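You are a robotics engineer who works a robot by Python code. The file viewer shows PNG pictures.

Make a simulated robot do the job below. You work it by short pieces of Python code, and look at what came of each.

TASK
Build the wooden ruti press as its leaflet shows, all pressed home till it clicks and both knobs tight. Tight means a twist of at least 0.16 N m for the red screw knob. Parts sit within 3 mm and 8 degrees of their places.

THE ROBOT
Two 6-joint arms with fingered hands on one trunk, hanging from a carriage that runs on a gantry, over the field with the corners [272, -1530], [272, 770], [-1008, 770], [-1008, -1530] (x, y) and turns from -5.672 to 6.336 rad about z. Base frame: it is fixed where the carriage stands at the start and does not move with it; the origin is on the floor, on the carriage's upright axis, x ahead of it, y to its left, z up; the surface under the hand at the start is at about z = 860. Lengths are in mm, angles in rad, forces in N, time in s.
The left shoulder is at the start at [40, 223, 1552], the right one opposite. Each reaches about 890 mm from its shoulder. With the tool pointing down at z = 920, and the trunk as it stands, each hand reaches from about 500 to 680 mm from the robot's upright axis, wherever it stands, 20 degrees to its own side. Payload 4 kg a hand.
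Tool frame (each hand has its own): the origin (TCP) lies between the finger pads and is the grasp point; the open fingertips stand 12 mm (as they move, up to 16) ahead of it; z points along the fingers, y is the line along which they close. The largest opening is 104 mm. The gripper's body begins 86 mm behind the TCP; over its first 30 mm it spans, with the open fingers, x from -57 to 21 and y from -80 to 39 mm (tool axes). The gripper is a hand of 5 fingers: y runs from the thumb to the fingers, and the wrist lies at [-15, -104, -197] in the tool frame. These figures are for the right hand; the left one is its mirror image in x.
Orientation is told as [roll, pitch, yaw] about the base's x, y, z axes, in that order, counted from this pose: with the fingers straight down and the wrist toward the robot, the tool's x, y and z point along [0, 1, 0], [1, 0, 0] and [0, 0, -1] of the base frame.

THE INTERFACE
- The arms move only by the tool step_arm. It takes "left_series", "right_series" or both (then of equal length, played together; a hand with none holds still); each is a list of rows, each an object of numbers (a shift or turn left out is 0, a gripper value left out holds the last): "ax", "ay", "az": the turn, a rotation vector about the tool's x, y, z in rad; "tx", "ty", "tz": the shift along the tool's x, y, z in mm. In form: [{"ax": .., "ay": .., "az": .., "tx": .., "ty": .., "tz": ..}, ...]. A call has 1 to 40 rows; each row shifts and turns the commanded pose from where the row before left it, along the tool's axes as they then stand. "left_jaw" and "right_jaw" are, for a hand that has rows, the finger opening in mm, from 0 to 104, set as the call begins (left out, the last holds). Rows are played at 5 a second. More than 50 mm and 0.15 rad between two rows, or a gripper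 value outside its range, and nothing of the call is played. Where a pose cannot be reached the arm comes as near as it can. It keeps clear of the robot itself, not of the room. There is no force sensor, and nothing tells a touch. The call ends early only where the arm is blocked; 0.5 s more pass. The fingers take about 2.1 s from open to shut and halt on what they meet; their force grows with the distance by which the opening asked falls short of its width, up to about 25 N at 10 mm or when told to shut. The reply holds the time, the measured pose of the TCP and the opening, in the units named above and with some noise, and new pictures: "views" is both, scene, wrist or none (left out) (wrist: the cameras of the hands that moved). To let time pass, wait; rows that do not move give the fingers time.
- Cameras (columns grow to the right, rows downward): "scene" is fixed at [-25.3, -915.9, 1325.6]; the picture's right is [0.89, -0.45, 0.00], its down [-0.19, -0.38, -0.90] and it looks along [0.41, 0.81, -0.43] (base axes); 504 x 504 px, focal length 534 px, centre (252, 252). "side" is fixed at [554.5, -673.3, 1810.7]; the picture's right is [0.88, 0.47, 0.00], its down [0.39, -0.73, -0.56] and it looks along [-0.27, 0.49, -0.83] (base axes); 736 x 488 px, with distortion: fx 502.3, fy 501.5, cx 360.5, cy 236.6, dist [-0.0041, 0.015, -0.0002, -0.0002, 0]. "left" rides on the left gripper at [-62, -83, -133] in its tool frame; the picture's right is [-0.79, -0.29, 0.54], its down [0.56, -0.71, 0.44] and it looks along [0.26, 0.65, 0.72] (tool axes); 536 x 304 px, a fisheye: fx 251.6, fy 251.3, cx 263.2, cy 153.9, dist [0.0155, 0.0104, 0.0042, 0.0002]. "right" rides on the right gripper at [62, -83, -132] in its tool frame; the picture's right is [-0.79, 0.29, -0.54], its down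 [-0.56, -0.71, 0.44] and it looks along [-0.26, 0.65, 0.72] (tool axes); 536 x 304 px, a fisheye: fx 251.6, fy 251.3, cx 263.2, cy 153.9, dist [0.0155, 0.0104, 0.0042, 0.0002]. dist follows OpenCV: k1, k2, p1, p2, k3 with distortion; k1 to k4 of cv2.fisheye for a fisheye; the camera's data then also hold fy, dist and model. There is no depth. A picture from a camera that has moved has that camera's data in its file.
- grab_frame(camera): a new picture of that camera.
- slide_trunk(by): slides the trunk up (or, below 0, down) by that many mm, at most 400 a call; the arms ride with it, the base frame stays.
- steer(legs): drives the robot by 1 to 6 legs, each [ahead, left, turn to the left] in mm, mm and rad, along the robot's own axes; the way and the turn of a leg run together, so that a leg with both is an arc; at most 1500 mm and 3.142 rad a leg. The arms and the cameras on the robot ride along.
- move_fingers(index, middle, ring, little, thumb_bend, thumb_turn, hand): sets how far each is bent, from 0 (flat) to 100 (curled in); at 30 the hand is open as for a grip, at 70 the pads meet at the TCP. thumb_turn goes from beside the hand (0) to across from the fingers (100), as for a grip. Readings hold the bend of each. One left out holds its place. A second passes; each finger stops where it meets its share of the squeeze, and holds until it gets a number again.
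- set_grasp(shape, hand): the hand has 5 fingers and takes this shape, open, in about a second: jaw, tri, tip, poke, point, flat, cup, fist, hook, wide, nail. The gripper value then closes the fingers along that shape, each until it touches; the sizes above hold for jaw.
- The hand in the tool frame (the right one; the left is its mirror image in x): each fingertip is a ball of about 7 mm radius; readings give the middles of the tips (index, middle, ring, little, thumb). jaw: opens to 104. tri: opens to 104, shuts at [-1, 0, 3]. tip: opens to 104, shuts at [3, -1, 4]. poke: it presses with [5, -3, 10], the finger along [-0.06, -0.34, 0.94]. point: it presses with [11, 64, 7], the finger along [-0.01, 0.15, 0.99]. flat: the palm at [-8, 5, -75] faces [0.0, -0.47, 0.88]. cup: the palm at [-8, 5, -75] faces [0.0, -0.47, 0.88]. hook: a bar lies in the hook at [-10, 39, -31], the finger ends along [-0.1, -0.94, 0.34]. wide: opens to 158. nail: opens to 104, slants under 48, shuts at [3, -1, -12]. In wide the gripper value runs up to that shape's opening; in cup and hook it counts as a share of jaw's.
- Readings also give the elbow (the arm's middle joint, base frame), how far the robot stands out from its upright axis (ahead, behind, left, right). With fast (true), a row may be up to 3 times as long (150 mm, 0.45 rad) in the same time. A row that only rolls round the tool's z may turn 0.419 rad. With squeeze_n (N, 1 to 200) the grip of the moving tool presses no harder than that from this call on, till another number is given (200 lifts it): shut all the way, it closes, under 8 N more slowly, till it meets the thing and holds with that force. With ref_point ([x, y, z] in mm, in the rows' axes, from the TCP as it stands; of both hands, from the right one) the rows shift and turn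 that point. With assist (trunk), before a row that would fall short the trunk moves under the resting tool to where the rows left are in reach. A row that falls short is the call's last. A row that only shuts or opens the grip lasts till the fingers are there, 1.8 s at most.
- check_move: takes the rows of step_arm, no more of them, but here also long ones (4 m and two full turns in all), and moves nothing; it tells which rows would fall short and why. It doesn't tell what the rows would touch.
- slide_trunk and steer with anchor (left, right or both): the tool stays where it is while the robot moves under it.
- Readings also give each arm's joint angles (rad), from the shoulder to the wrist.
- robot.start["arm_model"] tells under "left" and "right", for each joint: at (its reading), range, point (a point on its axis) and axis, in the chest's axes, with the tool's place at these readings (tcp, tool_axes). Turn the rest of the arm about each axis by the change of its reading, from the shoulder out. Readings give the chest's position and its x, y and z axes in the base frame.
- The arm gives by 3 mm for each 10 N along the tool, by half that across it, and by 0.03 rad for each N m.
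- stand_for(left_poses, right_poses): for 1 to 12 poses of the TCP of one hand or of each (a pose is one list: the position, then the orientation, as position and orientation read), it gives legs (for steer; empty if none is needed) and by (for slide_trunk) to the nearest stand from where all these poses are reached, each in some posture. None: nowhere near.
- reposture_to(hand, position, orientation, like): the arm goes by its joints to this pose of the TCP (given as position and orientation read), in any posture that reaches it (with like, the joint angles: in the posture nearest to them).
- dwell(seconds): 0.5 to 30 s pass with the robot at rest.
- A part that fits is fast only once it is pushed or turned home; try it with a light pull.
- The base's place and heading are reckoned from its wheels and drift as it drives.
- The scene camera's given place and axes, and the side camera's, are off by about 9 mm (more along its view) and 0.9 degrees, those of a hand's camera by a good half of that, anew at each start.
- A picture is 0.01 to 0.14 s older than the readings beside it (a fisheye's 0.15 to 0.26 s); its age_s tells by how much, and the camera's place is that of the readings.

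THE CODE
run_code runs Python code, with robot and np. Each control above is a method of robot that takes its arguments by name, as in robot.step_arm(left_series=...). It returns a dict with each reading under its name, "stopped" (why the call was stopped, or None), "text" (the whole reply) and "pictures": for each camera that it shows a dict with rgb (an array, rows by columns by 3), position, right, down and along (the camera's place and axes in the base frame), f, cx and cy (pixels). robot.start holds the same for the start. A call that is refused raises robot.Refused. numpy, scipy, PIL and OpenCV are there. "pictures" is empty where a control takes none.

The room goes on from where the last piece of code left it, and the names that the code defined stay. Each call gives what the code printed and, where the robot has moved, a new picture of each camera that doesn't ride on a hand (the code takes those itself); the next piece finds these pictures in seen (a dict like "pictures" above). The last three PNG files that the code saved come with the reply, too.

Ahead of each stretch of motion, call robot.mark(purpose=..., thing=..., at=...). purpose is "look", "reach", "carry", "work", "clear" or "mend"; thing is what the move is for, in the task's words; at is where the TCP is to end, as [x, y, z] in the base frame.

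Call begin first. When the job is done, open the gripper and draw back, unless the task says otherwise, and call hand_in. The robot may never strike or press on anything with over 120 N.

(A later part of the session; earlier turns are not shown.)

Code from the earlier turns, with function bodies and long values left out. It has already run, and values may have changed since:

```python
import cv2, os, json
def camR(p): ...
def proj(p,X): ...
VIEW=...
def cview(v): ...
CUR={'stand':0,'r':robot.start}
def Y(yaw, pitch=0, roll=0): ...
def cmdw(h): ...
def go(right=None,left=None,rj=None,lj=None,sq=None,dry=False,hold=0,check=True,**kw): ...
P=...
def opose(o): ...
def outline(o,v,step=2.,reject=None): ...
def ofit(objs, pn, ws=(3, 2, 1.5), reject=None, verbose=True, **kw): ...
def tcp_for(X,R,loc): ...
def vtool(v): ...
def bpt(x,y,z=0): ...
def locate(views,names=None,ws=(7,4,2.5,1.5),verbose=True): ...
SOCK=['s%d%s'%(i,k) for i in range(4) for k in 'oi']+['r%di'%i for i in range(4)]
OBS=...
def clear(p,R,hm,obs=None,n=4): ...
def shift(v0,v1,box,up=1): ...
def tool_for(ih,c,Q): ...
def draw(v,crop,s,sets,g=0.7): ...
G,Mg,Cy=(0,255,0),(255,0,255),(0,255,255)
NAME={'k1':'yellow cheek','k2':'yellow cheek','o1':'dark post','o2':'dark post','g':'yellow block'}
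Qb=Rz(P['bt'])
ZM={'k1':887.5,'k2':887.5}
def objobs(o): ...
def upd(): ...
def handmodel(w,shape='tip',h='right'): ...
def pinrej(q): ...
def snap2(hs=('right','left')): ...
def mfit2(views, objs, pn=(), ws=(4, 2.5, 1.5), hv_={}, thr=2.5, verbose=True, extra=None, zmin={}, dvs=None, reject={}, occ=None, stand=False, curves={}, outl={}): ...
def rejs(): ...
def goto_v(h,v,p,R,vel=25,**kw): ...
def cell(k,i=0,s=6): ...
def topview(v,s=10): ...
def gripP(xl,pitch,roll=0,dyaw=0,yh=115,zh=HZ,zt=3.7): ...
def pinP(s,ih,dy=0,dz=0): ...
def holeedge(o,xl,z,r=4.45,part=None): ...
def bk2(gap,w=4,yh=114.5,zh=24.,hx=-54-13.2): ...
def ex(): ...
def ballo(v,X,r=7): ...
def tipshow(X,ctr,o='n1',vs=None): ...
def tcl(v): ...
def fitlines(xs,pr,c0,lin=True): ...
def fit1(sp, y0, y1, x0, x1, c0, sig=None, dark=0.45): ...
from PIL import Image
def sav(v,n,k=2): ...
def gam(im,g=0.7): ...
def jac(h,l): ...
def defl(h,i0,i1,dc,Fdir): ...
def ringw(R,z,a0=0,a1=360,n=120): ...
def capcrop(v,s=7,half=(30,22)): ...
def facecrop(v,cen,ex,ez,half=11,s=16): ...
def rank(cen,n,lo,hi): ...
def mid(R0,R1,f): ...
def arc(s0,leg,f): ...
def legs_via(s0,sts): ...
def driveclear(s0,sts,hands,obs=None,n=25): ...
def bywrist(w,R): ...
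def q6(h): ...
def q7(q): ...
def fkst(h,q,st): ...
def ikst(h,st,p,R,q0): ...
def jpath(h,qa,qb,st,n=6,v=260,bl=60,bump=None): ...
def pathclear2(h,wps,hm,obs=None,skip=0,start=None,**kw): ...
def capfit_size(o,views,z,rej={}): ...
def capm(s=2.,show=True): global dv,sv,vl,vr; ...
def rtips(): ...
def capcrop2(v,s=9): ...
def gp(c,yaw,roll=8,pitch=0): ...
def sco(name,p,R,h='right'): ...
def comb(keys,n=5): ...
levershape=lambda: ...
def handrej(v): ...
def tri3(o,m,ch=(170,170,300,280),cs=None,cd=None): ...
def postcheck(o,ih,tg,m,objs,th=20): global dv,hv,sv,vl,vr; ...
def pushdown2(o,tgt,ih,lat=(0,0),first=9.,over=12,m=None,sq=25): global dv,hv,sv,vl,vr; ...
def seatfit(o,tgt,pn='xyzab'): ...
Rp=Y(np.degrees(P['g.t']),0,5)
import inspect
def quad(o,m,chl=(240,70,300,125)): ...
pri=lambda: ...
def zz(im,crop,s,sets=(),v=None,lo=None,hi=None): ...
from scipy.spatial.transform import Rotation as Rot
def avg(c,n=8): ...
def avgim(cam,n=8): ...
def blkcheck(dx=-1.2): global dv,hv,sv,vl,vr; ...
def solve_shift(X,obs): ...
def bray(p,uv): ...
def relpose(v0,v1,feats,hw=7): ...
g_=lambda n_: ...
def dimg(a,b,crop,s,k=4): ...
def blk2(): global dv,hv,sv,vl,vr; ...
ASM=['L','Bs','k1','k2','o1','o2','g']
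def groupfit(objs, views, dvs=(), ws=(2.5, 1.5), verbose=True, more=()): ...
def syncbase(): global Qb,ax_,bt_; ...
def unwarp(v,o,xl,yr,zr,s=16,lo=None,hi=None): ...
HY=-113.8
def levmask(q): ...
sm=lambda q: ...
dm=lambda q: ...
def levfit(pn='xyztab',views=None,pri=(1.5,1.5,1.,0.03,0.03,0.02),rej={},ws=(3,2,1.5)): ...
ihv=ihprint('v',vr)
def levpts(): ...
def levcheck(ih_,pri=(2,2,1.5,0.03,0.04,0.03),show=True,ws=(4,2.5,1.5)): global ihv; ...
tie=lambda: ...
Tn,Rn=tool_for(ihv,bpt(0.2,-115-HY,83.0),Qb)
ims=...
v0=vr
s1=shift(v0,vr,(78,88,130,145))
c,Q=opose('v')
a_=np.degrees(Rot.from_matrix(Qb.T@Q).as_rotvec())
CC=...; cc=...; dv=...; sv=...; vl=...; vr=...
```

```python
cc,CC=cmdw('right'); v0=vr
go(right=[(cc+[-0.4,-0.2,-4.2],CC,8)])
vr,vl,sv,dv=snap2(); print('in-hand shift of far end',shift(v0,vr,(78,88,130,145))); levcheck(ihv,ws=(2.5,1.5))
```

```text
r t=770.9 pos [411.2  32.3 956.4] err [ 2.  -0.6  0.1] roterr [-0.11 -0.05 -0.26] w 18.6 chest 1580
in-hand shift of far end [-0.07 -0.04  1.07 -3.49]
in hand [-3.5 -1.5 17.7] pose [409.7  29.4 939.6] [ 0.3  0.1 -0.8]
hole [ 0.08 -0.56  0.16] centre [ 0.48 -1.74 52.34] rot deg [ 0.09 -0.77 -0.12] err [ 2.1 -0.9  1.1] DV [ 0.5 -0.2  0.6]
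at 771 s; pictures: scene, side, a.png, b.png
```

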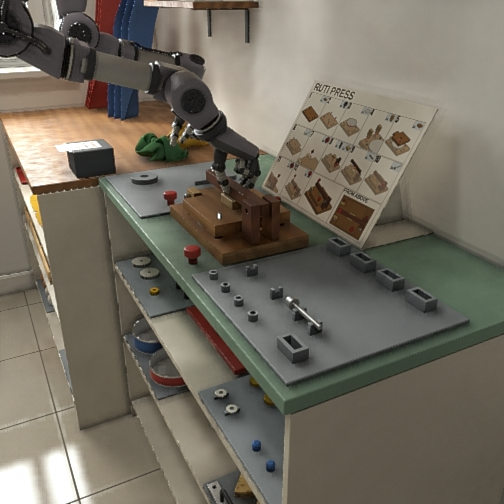

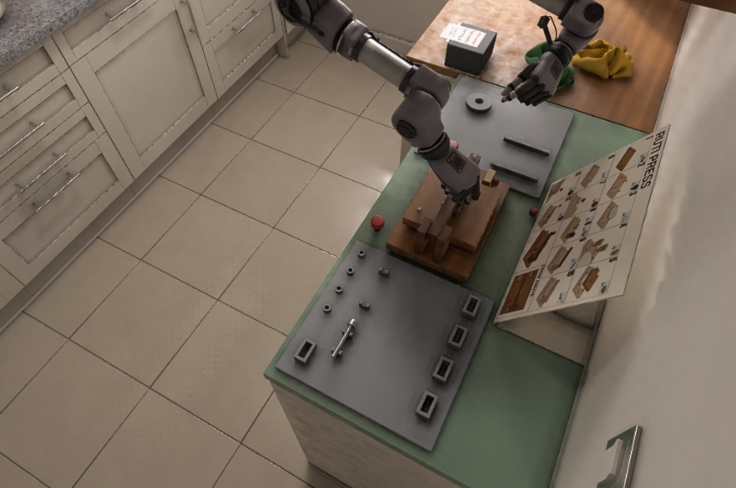

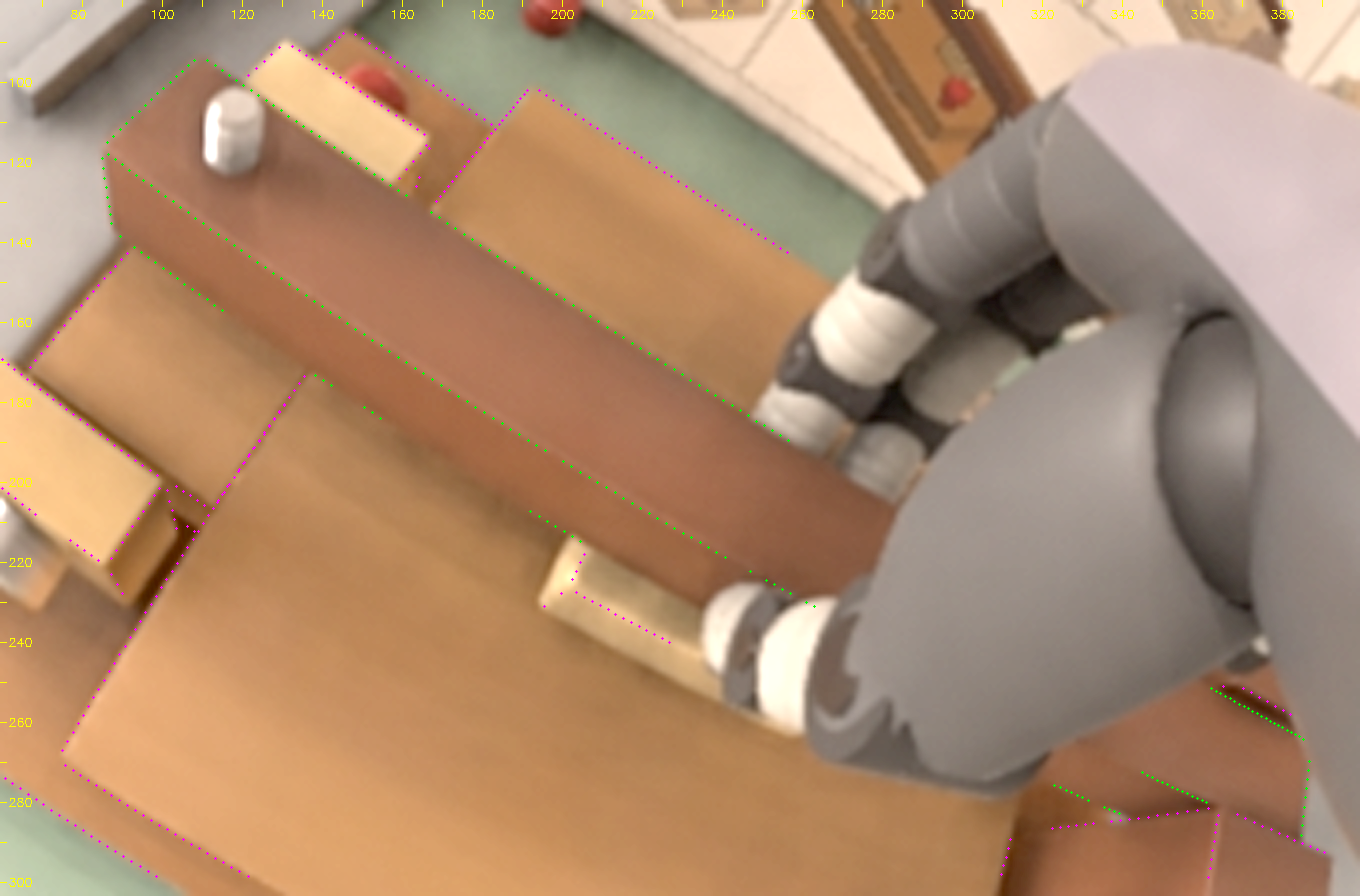

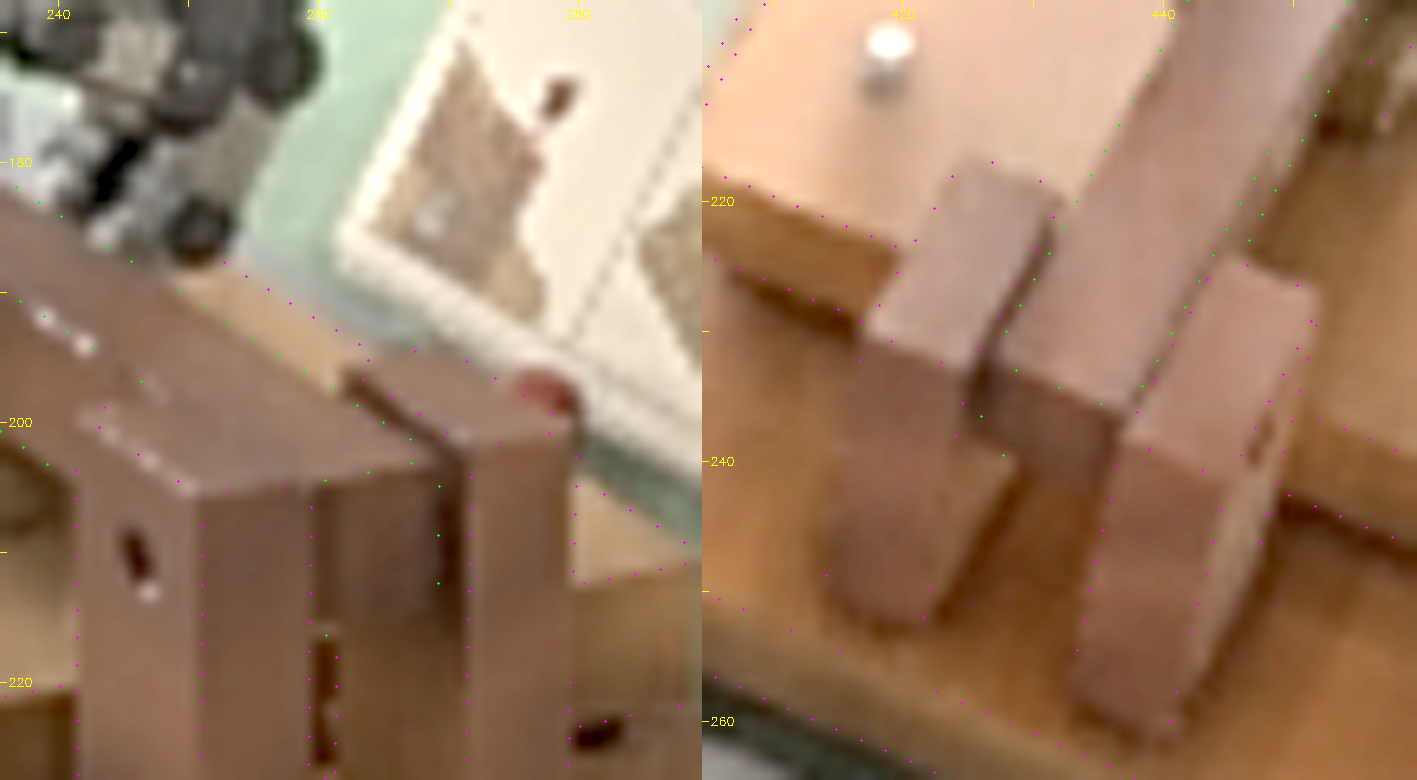

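```python
print([(k,round(P[k],3)) for k in P if k.startswith('n2') or k.startswith('n1')], [k for k in P if k[0]=='n' and '.' not in k]); print(opose('n2'))
```

```text
[('n1.x', 354.326), ('n1.y', 145.669), ('n1.z', 906.827), ('n1.t', 0.008), ('n1.a', 0.0), ('n1.b', 0.0), ('n2.x', 341.434), ('n2.y', -322.747), ('n2.z', 884.556), ('n2.t', -1.573), ('n2.a', 0.0), ('n2.b', 0.0)] ['nR', 'nh', 'nr', 'nL1', 'nL2']
(array([ 341.434, -322.747,  884.556]), array([[-0.002,  1.   ,  0.   ],
       [-1.   , -0.002,  0.   ],
       [ 0.   ,  0.   ,  1.   ]]))
at 771 s; pictures: none, as the robot has not moved
```

```python
import linecache
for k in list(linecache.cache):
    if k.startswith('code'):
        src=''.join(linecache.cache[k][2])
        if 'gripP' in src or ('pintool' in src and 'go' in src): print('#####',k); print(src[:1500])
```

```text
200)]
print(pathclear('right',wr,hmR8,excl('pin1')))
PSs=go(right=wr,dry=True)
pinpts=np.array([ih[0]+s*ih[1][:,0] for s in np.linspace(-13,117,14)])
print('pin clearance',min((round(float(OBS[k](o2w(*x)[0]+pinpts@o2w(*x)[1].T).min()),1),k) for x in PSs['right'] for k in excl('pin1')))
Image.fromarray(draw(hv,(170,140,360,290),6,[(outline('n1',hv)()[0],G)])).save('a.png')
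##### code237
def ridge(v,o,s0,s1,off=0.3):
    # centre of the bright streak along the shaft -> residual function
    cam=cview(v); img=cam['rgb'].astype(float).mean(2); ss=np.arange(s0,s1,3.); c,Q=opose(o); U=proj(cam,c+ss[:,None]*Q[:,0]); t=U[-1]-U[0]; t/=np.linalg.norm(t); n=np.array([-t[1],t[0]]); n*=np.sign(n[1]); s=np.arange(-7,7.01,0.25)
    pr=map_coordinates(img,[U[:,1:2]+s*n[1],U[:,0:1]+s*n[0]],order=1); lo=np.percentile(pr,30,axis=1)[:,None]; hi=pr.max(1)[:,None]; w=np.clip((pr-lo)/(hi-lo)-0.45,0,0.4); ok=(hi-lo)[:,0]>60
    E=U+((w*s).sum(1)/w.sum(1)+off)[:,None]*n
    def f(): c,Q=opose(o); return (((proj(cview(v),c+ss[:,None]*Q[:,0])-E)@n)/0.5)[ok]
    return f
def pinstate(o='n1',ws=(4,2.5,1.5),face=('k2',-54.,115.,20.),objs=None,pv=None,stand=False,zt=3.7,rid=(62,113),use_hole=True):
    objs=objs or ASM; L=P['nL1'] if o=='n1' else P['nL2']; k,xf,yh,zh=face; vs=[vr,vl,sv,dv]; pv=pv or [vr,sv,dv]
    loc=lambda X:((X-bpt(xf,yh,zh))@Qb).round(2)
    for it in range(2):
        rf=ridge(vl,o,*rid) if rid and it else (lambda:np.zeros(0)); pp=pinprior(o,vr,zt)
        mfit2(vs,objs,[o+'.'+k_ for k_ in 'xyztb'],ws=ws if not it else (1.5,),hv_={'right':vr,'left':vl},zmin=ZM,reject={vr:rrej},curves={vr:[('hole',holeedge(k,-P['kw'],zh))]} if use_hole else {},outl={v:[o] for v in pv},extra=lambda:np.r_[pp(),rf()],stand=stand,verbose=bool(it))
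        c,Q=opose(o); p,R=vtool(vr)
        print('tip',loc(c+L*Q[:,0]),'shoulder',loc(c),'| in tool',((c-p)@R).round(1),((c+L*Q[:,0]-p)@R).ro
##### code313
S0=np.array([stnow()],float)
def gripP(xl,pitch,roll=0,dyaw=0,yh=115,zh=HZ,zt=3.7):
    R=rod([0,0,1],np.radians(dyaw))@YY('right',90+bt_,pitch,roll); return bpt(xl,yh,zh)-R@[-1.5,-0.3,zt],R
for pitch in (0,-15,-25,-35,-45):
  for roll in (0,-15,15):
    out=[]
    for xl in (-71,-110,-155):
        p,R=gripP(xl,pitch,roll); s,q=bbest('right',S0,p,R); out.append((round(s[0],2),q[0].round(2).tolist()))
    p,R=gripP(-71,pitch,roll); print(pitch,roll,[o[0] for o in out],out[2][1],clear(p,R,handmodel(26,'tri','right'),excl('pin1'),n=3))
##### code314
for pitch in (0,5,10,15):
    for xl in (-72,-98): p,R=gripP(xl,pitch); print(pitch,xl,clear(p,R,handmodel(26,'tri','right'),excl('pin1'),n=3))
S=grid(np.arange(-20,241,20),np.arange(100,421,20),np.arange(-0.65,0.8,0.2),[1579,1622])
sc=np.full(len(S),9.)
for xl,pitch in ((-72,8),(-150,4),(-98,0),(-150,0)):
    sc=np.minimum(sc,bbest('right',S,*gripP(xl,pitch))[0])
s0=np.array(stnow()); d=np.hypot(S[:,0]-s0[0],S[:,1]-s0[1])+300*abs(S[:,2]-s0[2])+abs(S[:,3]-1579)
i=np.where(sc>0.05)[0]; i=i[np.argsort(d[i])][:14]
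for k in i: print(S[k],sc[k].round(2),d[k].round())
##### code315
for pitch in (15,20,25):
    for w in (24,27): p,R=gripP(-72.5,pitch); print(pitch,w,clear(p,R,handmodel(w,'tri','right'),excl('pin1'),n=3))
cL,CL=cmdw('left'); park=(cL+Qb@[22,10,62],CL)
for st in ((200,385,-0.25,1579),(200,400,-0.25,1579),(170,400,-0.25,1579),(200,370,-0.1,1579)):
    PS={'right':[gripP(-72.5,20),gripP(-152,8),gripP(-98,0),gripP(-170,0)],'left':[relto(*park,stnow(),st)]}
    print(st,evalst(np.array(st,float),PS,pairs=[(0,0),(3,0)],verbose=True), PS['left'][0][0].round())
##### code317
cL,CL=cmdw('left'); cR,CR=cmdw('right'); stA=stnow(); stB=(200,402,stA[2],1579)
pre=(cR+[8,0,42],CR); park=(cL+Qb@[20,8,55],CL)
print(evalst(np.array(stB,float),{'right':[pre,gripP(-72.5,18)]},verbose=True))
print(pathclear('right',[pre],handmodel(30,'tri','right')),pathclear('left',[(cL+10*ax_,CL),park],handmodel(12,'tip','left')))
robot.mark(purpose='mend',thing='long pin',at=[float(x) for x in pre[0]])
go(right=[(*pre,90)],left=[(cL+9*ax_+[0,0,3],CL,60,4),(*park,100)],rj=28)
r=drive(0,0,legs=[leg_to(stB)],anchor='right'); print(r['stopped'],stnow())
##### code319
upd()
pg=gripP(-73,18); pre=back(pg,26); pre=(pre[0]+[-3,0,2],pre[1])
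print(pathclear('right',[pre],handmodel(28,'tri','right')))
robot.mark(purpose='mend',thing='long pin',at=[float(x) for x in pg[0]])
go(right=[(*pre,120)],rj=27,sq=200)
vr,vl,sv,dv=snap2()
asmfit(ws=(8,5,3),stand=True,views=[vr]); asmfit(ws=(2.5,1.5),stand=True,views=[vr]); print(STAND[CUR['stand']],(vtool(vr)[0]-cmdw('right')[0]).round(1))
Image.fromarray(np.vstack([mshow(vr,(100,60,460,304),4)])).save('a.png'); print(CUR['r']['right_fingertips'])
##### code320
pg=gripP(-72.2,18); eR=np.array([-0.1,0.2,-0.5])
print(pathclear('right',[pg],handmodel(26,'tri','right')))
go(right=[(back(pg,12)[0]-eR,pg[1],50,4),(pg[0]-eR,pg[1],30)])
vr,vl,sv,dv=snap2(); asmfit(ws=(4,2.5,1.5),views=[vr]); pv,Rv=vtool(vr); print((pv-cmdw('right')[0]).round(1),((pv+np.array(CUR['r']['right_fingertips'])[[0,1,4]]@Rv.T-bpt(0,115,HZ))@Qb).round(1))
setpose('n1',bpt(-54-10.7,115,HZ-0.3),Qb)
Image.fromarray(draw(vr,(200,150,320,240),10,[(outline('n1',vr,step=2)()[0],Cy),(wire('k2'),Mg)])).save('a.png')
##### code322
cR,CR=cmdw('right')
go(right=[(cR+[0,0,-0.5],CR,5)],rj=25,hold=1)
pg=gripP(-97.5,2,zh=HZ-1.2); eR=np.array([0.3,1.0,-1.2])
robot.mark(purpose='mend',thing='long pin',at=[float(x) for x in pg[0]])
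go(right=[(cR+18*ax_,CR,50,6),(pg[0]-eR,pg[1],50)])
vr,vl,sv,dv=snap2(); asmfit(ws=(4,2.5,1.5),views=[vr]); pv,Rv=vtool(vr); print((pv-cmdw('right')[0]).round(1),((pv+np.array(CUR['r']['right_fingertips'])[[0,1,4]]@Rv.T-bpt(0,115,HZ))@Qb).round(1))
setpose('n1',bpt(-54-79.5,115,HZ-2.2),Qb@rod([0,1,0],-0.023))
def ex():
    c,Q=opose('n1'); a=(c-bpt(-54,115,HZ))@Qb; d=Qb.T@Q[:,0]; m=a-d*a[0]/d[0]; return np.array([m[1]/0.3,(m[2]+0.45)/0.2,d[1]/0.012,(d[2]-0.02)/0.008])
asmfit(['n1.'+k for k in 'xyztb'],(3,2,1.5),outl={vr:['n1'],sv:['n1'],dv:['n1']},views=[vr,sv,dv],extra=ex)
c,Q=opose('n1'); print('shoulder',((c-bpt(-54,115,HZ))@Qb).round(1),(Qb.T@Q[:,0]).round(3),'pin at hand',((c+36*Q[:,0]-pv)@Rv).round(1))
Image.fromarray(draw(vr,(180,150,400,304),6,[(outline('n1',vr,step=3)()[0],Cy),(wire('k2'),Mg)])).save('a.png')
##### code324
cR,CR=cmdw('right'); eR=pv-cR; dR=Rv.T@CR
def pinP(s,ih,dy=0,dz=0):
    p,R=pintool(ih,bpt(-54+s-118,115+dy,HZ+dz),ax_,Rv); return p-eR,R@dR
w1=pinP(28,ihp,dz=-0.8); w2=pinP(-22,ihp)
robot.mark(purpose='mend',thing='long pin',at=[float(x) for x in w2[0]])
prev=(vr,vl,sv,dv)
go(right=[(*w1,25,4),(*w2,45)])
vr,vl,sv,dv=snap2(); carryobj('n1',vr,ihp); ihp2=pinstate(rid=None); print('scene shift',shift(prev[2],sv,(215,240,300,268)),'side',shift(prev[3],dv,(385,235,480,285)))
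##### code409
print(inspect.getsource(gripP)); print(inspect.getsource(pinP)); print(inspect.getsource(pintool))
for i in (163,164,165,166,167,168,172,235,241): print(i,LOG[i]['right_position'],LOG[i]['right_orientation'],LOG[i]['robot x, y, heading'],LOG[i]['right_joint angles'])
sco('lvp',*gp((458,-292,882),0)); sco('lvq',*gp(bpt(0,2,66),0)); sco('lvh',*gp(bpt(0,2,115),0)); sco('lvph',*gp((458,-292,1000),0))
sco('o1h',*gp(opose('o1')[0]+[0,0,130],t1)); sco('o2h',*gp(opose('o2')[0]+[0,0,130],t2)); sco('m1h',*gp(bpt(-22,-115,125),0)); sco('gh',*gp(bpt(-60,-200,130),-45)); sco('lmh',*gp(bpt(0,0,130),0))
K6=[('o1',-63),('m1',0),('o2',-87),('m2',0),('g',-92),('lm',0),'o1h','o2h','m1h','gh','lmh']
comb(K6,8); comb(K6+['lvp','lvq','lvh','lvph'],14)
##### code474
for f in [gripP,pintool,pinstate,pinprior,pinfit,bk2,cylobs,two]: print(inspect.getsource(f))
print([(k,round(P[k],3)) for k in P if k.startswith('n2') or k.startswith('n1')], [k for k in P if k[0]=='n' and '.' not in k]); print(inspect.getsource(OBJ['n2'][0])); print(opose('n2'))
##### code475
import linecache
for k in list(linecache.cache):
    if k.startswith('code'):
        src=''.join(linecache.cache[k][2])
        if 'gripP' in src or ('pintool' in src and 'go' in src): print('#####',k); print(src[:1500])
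at 771 s; pictures: none, as the robot has not moved
```

```python
c,Q=opose('n2'); X_=c+30*Q[:,0]; L_=[]
for k,V_ in VIEW.items():
    if V_['cam'] in('right','left'):
        p_=cview(k); u=proj(p_,X_[None])[0]; d=np.linalg.norm(X_-p_['position'])
        if 40<u[0]<300 and 20<u[1]<284 and (X_-p_['position'])@camR(p_)[:,2]>0 and d<260 and V_['cam']=='right': L_.append((round(d),k,u.round()))
L_.sort(key=lambda t:t[0]); print(L_[:20])
ims=[]
for d,k,u in [L_[i] for i in (0,2,4,6,8,10) if i<len(L_)]:
    x0=int(np.clip(u[0]-75,0,386)); y0=int(np.clip(u[1]-60,0,184)); im=draw(k,(x0,y0,x0+150,y0+120),4,[(outline('n2',k)()[0],G)]); cv2.putText(im,k,(5,470),0,0.8,(255,255,0),2); ims.append(im)
Image.fromarray(np.vstack([np.hstack(ims[:3]),np.hstack(ims[3:6])])).save('a.png')
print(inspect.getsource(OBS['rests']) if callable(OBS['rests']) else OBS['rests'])
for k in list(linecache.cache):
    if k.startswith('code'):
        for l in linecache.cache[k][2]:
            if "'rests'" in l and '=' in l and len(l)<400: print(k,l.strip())
```

```text
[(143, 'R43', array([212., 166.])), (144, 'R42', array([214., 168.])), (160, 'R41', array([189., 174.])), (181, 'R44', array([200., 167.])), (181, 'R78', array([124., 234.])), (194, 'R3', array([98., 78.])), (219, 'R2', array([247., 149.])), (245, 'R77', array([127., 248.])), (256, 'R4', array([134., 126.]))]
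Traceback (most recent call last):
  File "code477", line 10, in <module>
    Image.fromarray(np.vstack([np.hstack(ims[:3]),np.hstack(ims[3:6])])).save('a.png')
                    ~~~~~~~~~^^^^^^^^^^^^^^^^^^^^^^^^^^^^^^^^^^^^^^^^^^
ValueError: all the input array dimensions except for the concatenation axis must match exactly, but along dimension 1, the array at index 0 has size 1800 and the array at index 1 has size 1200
at 771 s; pictures: none, as the robot has not moved
```

```python
ims=[]
for d,k,u in [L_[i] for i in (1,2,3,4,5,6)]:
    x0=int(np.clip(u[0]-75,0,386)); y0=int(np.clip(u[1]-60,0,184)); im=draw(k,(x0,y0,x0+150,y0+120),4,[(outline('n2',k)()[0],G)]); cv2.putText(im,k,(5,470),0,0.8,(255,255,0),2); ims.append(im)
Image.fromarray(np.vstack([np.hstack(ims[:3]),np.hstack(ims[3:6])])).save('a.png')
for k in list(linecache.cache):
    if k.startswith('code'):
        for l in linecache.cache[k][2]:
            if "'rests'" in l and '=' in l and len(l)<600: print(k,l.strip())
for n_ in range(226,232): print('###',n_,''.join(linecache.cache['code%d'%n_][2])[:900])
```

```text
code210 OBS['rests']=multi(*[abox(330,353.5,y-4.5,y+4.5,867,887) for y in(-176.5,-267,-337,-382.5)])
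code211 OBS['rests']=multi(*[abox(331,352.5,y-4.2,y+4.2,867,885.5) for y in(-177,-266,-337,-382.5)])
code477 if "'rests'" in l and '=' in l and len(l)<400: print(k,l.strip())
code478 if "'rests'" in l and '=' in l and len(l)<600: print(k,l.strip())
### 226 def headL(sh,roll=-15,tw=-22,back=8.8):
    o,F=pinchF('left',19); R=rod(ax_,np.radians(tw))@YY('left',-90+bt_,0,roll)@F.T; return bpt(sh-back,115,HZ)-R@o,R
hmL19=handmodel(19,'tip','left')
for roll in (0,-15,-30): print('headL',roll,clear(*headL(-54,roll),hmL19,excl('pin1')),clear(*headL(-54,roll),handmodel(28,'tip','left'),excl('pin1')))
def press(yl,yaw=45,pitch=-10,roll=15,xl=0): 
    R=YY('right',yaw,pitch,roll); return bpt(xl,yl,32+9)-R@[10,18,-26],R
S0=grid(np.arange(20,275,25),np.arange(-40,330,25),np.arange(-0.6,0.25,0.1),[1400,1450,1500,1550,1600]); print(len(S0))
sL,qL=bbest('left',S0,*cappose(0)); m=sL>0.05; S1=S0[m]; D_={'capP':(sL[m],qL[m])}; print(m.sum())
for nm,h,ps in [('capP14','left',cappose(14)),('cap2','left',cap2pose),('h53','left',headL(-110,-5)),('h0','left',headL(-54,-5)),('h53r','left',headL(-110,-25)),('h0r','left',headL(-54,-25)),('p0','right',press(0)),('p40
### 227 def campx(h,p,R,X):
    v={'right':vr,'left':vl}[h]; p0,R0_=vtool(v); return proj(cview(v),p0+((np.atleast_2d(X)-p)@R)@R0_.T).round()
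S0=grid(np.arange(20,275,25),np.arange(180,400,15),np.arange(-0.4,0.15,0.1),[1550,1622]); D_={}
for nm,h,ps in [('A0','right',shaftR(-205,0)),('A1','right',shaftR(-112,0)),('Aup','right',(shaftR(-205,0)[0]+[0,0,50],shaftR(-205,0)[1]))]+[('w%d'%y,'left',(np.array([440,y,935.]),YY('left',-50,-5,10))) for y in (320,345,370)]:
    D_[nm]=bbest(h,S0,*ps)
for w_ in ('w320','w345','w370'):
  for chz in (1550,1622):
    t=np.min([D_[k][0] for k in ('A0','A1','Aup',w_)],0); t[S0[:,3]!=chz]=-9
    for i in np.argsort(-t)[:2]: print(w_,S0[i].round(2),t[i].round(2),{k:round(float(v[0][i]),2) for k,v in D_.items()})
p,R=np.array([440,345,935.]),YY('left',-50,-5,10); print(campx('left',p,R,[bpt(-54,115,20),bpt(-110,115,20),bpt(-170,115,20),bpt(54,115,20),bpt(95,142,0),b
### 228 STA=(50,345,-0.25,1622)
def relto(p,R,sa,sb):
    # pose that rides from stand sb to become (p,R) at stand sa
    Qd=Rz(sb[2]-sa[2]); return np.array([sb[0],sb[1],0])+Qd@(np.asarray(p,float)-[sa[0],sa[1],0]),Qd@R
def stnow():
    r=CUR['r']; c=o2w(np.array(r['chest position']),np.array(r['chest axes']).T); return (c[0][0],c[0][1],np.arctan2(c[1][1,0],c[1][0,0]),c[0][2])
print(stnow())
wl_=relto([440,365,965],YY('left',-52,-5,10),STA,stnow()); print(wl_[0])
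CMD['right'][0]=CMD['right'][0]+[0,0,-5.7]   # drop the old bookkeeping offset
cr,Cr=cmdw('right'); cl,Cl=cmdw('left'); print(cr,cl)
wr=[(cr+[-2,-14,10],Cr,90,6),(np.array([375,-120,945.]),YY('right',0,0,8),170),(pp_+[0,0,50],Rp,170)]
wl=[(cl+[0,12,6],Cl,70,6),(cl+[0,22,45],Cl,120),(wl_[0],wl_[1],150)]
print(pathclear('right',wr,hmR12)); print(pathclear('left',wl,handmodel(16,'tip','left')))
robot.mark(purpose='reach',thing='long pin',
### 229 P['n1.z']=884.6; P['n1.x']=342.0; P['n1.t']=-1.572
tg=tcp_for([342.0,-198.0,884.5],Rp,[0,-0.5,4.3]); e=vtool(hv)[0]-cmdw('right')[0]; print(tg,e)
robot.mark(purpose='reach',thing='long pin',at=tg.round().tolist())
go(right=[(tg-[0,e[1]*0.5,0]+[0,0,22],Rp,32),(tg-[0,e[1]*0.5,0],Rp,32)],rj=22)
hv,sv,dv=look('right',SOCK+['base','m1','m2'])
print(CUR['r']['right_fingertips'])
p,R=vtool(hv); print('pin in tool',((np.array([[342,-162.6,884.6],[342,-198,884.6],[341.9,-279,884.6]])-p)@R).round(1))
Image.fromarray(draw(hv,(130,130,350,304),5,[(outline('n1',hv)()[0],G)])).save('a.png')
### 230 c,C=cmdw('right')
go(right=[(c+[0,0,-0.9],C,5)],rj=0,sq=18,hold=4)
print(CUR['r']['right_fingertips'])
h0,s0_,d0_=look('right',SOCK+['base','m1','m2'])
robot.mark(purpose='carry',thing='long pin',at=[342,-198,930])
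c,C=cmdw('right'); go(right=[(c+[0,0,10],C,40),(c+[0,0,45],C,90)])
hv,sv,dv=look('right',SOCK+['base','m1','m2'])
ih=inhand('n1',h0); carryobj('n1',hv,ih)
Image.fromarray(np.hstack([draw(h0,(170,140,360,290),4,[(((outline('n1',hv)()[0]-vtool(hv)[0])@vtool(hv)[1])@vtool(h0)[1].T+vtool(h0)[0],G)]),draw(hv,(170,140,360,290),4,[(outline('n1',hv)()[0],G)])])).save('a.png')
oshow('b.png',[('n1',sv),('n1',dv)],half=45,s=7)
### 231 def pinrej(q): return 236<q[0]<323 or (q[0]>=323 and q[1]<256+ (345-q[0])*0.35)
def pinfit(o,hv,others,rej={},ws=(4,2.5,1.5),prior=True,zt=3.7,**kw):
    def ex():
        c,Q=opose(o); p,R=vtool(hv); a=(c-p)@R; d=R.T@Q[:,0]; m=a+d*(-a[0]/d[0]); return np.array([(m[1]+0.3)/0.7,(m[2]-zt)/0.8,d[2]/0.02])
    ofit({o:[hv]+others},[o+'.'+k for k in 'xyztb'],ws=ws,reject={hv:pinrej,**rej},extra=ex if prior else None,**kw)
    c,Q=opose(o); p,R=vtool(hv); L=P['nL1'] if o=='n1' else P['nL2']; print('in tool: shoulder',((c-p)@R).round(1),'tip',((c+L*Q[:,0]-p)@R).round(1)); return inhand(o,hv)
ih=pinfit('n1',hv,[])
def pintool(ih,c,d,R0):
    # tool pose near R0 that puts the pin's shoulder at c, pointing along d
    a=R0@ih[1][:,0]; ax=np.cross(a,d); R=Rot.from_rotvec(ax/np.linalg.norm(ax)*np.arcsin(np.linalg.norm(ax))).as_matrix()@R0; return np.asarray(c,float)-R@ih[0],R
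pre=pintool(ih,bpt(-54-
at 771 s; pictures: a.png
```

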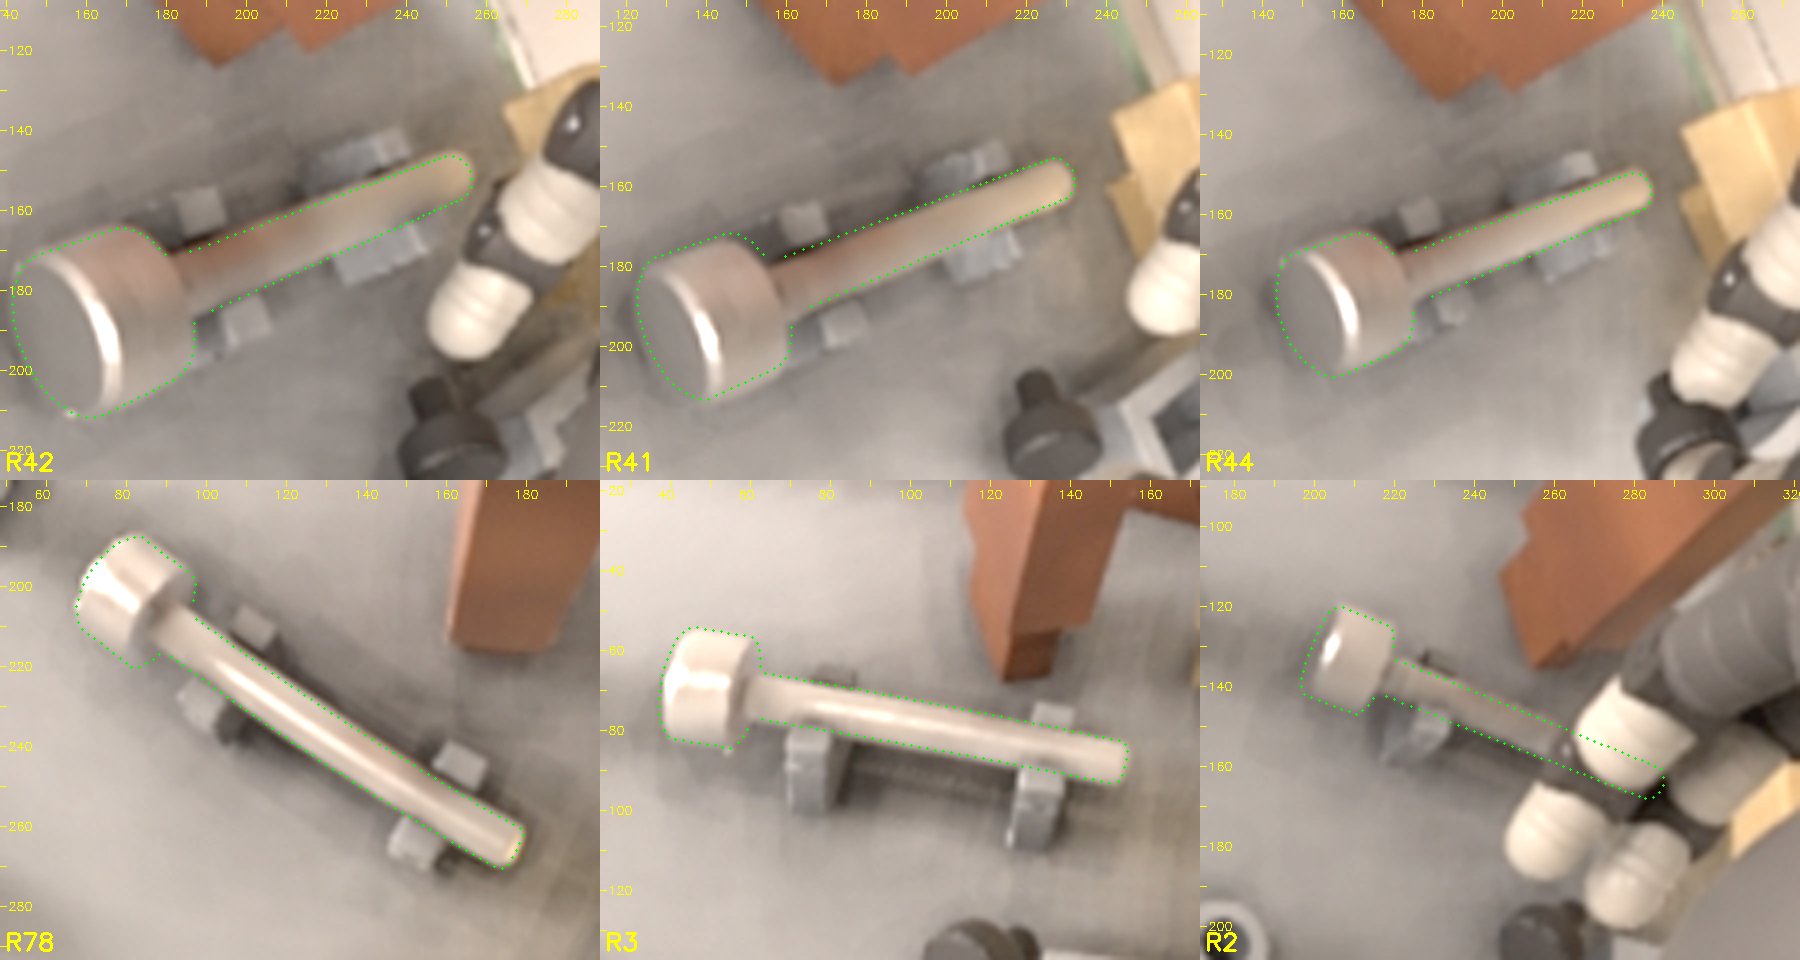

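```python
print(Rp.round(3))
OBS['lever']=objobs('v'); upd(); NAME['n2']='short pin'
c,Q=opose('n2'); Rp2=Y(np.degrees(P['n2.t'])+90,0,0); gpin=c+Q[:,0]*(27.5+6.3); Tp=tcp_for(gpin,Rp2,[0,-0.5,4.0]); print(Tp,clear(Tp,Rp2,handmodel(22,'tri'),n=4),clear(Tp,Rp2,handmodel(6,'tri'),n=4))
cc,CC=cmdw('right')
wr=[(cc+[0,0,32],CC,80,15),(np.array([385,-30,1012.]),CC,200,35),(np.array([345,-200,1000.]),Rp2,240,50),(Tp+[0,10,62],Rp2,190,20),(Tp+[0,0,30],Rp2,80)]
print(pathclear2('right',wr,handmodel(38,'tri')))
vA=(vr,vl,sv,dv)
robot.mark(purpose='clear',thing='lever',at=[float(x) for x in cc+[0,0,32]])
go(right=[(cc+[0,0,0.3],CC,5)],rj=38,hold=2)
vr,vl,sv,dv=snap2(); print('far end shift',shift(vA[0],vr,(78,88,130,145)),'near',shift(vA[0],vr,(376,262,394,290)))
levcheck(ihv,ws=(2.5,1.5))
```

```text
[[ 0.996 -0.035  0.087]
 [-0.035 -0.999 -0.003]
 [ 0.087  0.    -0.996]]
[ 341.868 -356.548  888.556] {'rests': 3.9, 'pin2': 6.7, 'mat': 9.0, 'table': 17.0} {'pin2': -1.3, 'rests': 1.7, 'mat': 9.0, 'table': 17.0}
{'g': (6.3, 0), 'lever': (6.6, 0), 'lid': (25.0, 0), 'rests': (26.0, 79), 'o1': (27.4, 33)}
r t=772.7 pos [410.7  32.2 955.1] err [ 1.5 -0.7 -1.5] roterr [-0.17  0.12 -0.26] w 37.7 chest 1580
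far end shift [ 0.88 -1.89  1.    0.5 ] near [1.26 0.21 0.96 2.3 ]
in hand [-3.9 -0.7 15.5] pose [409.7  29.3 939.3] [ 0.3  0.1 -1.4]
hole [-0.05 -0.59 -0.19] centre [ 0.49 -1.77 52.02] rot deg [ 0.1  -1.36 -0.13] err [ 1.3 -0.5 -1.6] DV [-0.1 -0.7  0.7]
at 773 s; pictures: scene, side, a.png, b.png
```

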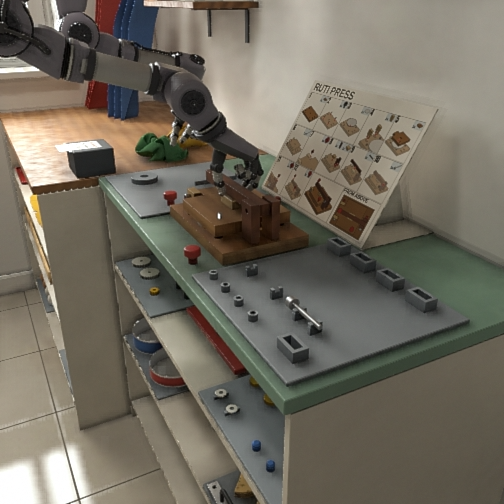

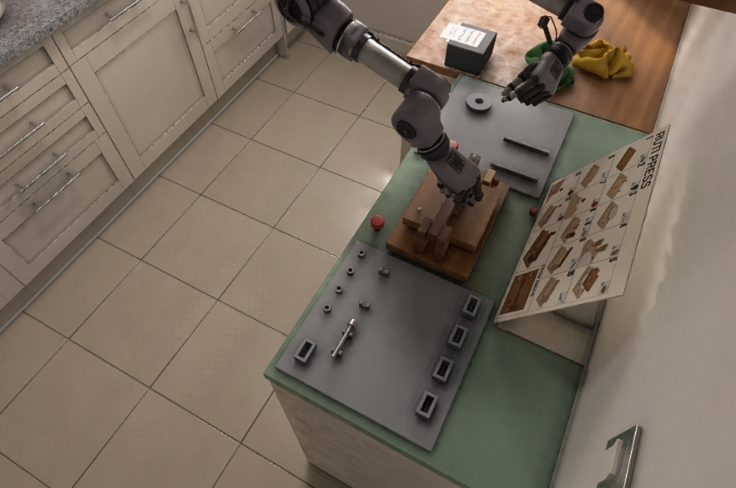

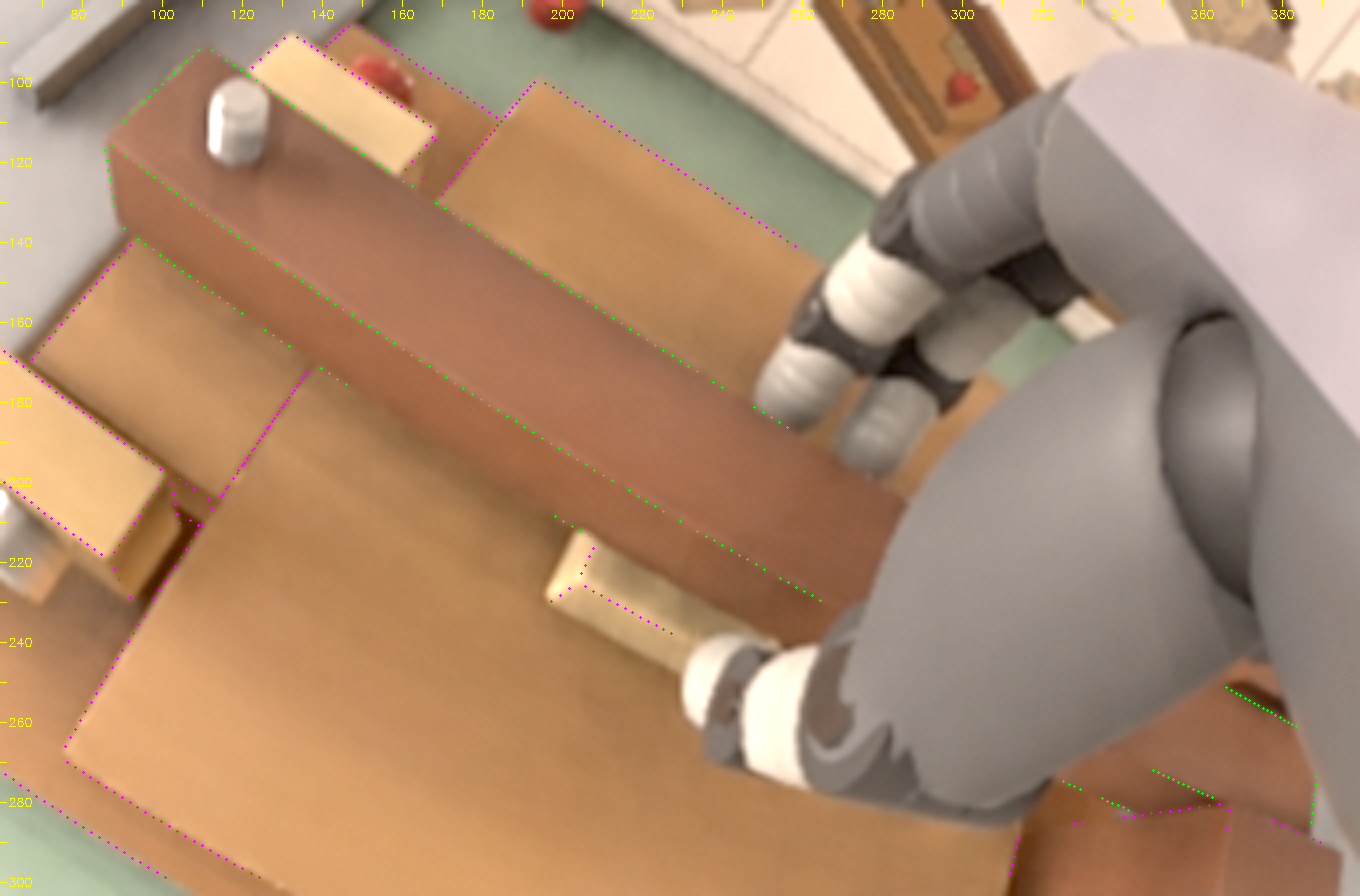

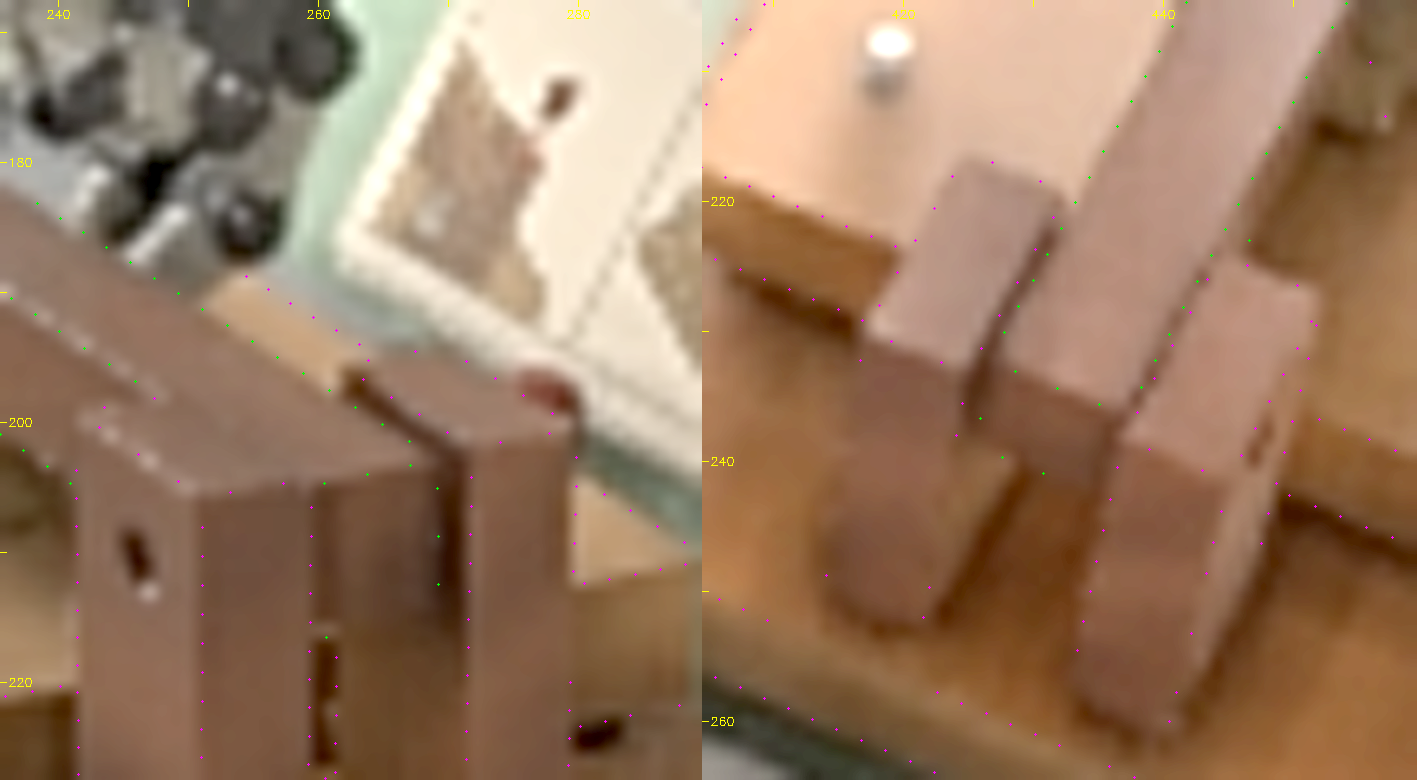

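```python
P['v.b']=0.; OBS['lever']=objobs('v'); ASM=['L','Bs','k1','k2','o1','o2','g','v']
cc,CC=cmdw('right'); wr[0]=(cc+[0,0,32],CC,80,15)
robot.mark(purpose='reach',thing='short pin',at=[float(x) for x in Tp])
go(right=wr)
vr,vl,sv,dv=snap2(); locate([vr],SOCK); hv=vr
pv,Rv=vtool(vr); print('TCP off',(pv-Tp).round(1),(pv-cmdw('right')[0]).round(1))
Image.fromarray(draw(vr,(60,60,400,304),4,[(outline('n2',vr)()[0],G)])).save('a.png')
```

```text
r t=776.5 pos [ 342.7 -357.8  921.1] err [ 0.8 -1.3  2.5] roterr [-0.17  0.    0.11] w 37.7 chest 1580
n 411 med px 0.11 
stand 16 [1.17 0.79] -0.119
R288 {'s1o': 9, 's1i': 16, 's2o': 10, 's2i': 16, 's3i': 12, 'r1i': 12, 'r2i': 12, 'r3i': 12} [ 0.36 -0.38 -0.55] [ 0.02  0.04 -0.01]
TCP off [ 1.3 -0.9 32. ] [ 1.  -0.8  2. ]
at 776 s; pictures: scene, side, a.png
```

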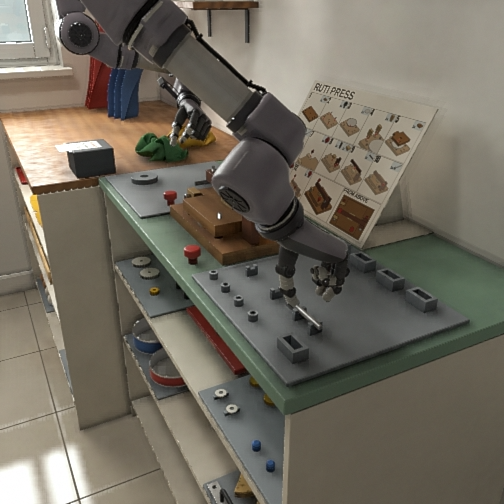

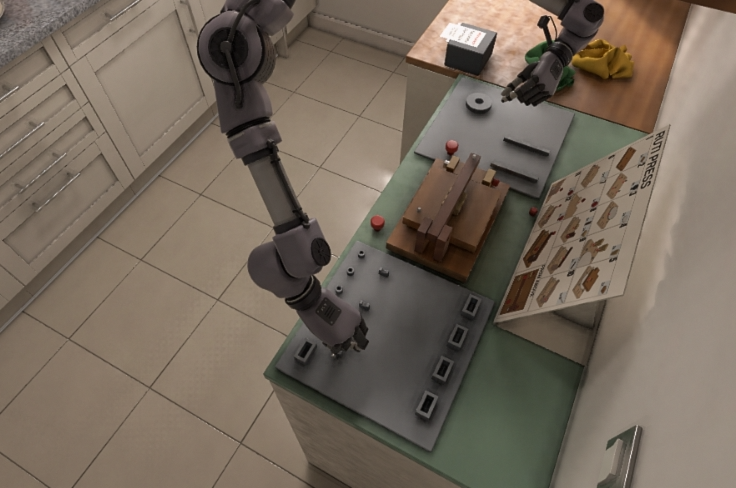

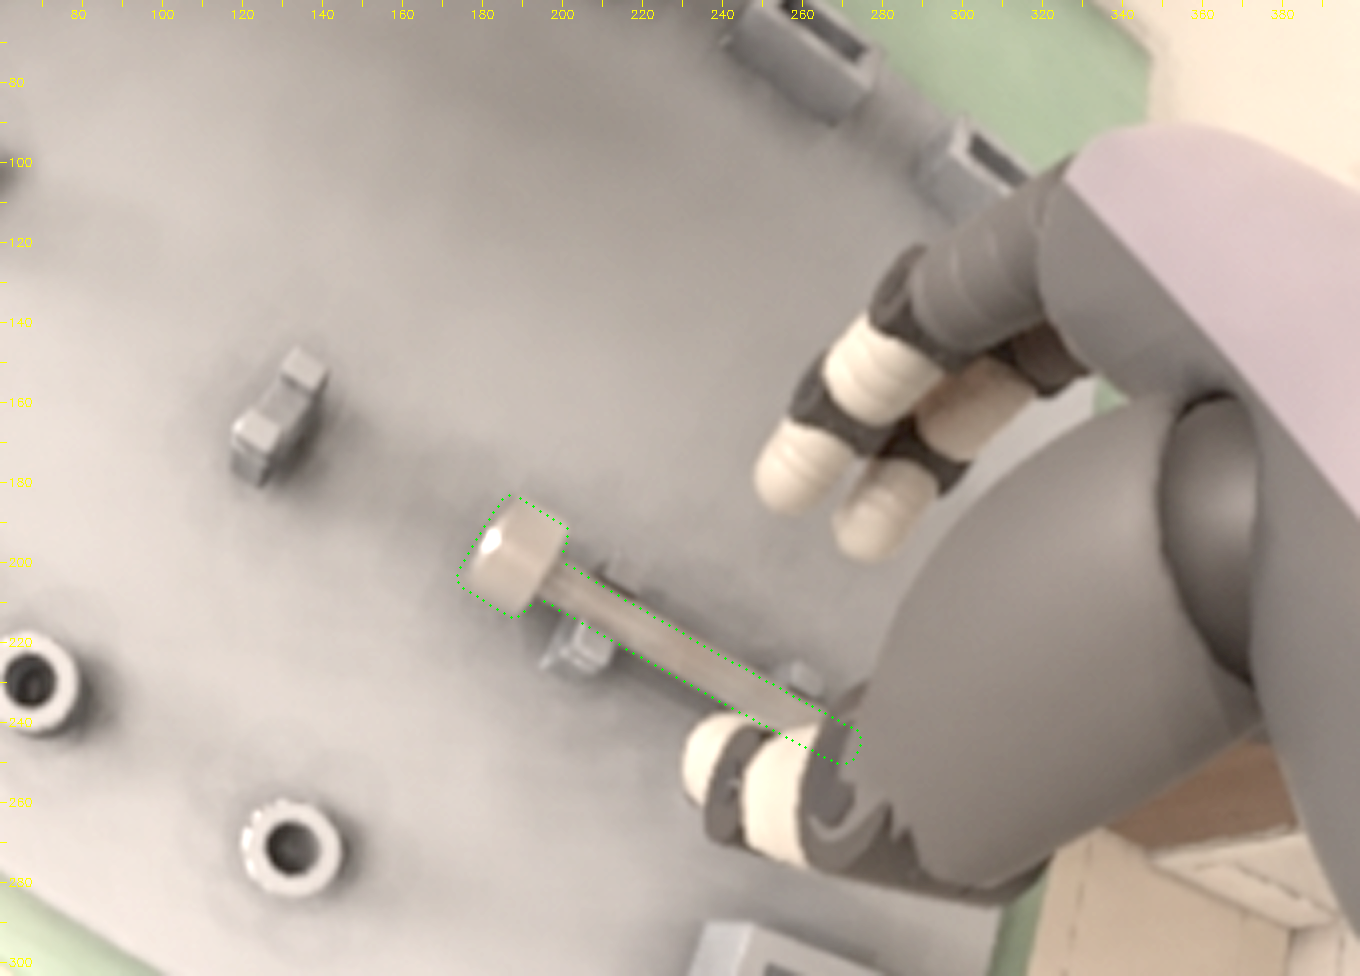

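```python
goto_v('right',vr,Tp+[0,0.6,0.4],Rp2,vel=45,rj=22)
vr,vl,sv,dv=snap2(); locate([vr],SOCK,verbose=False); hv=vr
ofit({'n2':[vr]},[],ws=(1.5,),reject={vr:pinrej},verbose=False) if False else None
pv,Rv=vtool(vr); c,Q=opose('n2'); print('TCP off',(pv-Tp).round(1),(pv-cmdw('right')[0]).round(1),'shoulder in tool',((c-pv)@Rv).round(1),((c+72*Q[:,0]-pv)@Rv).round(1)); print(CUR['r']['right_fingertips'])
Image.fromarray(draw(vr,(160,130,360,290),6,[(outline('n2',vr)()[0],G)])).save('a.png')
```

```text
r t=777.9 pos [ 342.6 -356.6  889.5] err [ 1.8 -1.5  2.6] roterr [-0.29  0.1  -0.21] w 23.2 chest 1580
TCP off [ 1.3 -0.1 -0.2] [ 2.4 -1.4  1.5] shoulder in tool [33.9 -2.   3.7] [-38.1  -1.6   4. ]
[[6.7, 17.9, 3.8], [-10.1, 17.6, 3.9], [-25.6, -7.4, -54.8], [-42.7, -10.1, -61.8], [0.0, -19.1, 3.0]]
at 778 s; pictures: scene, side, a.png
```

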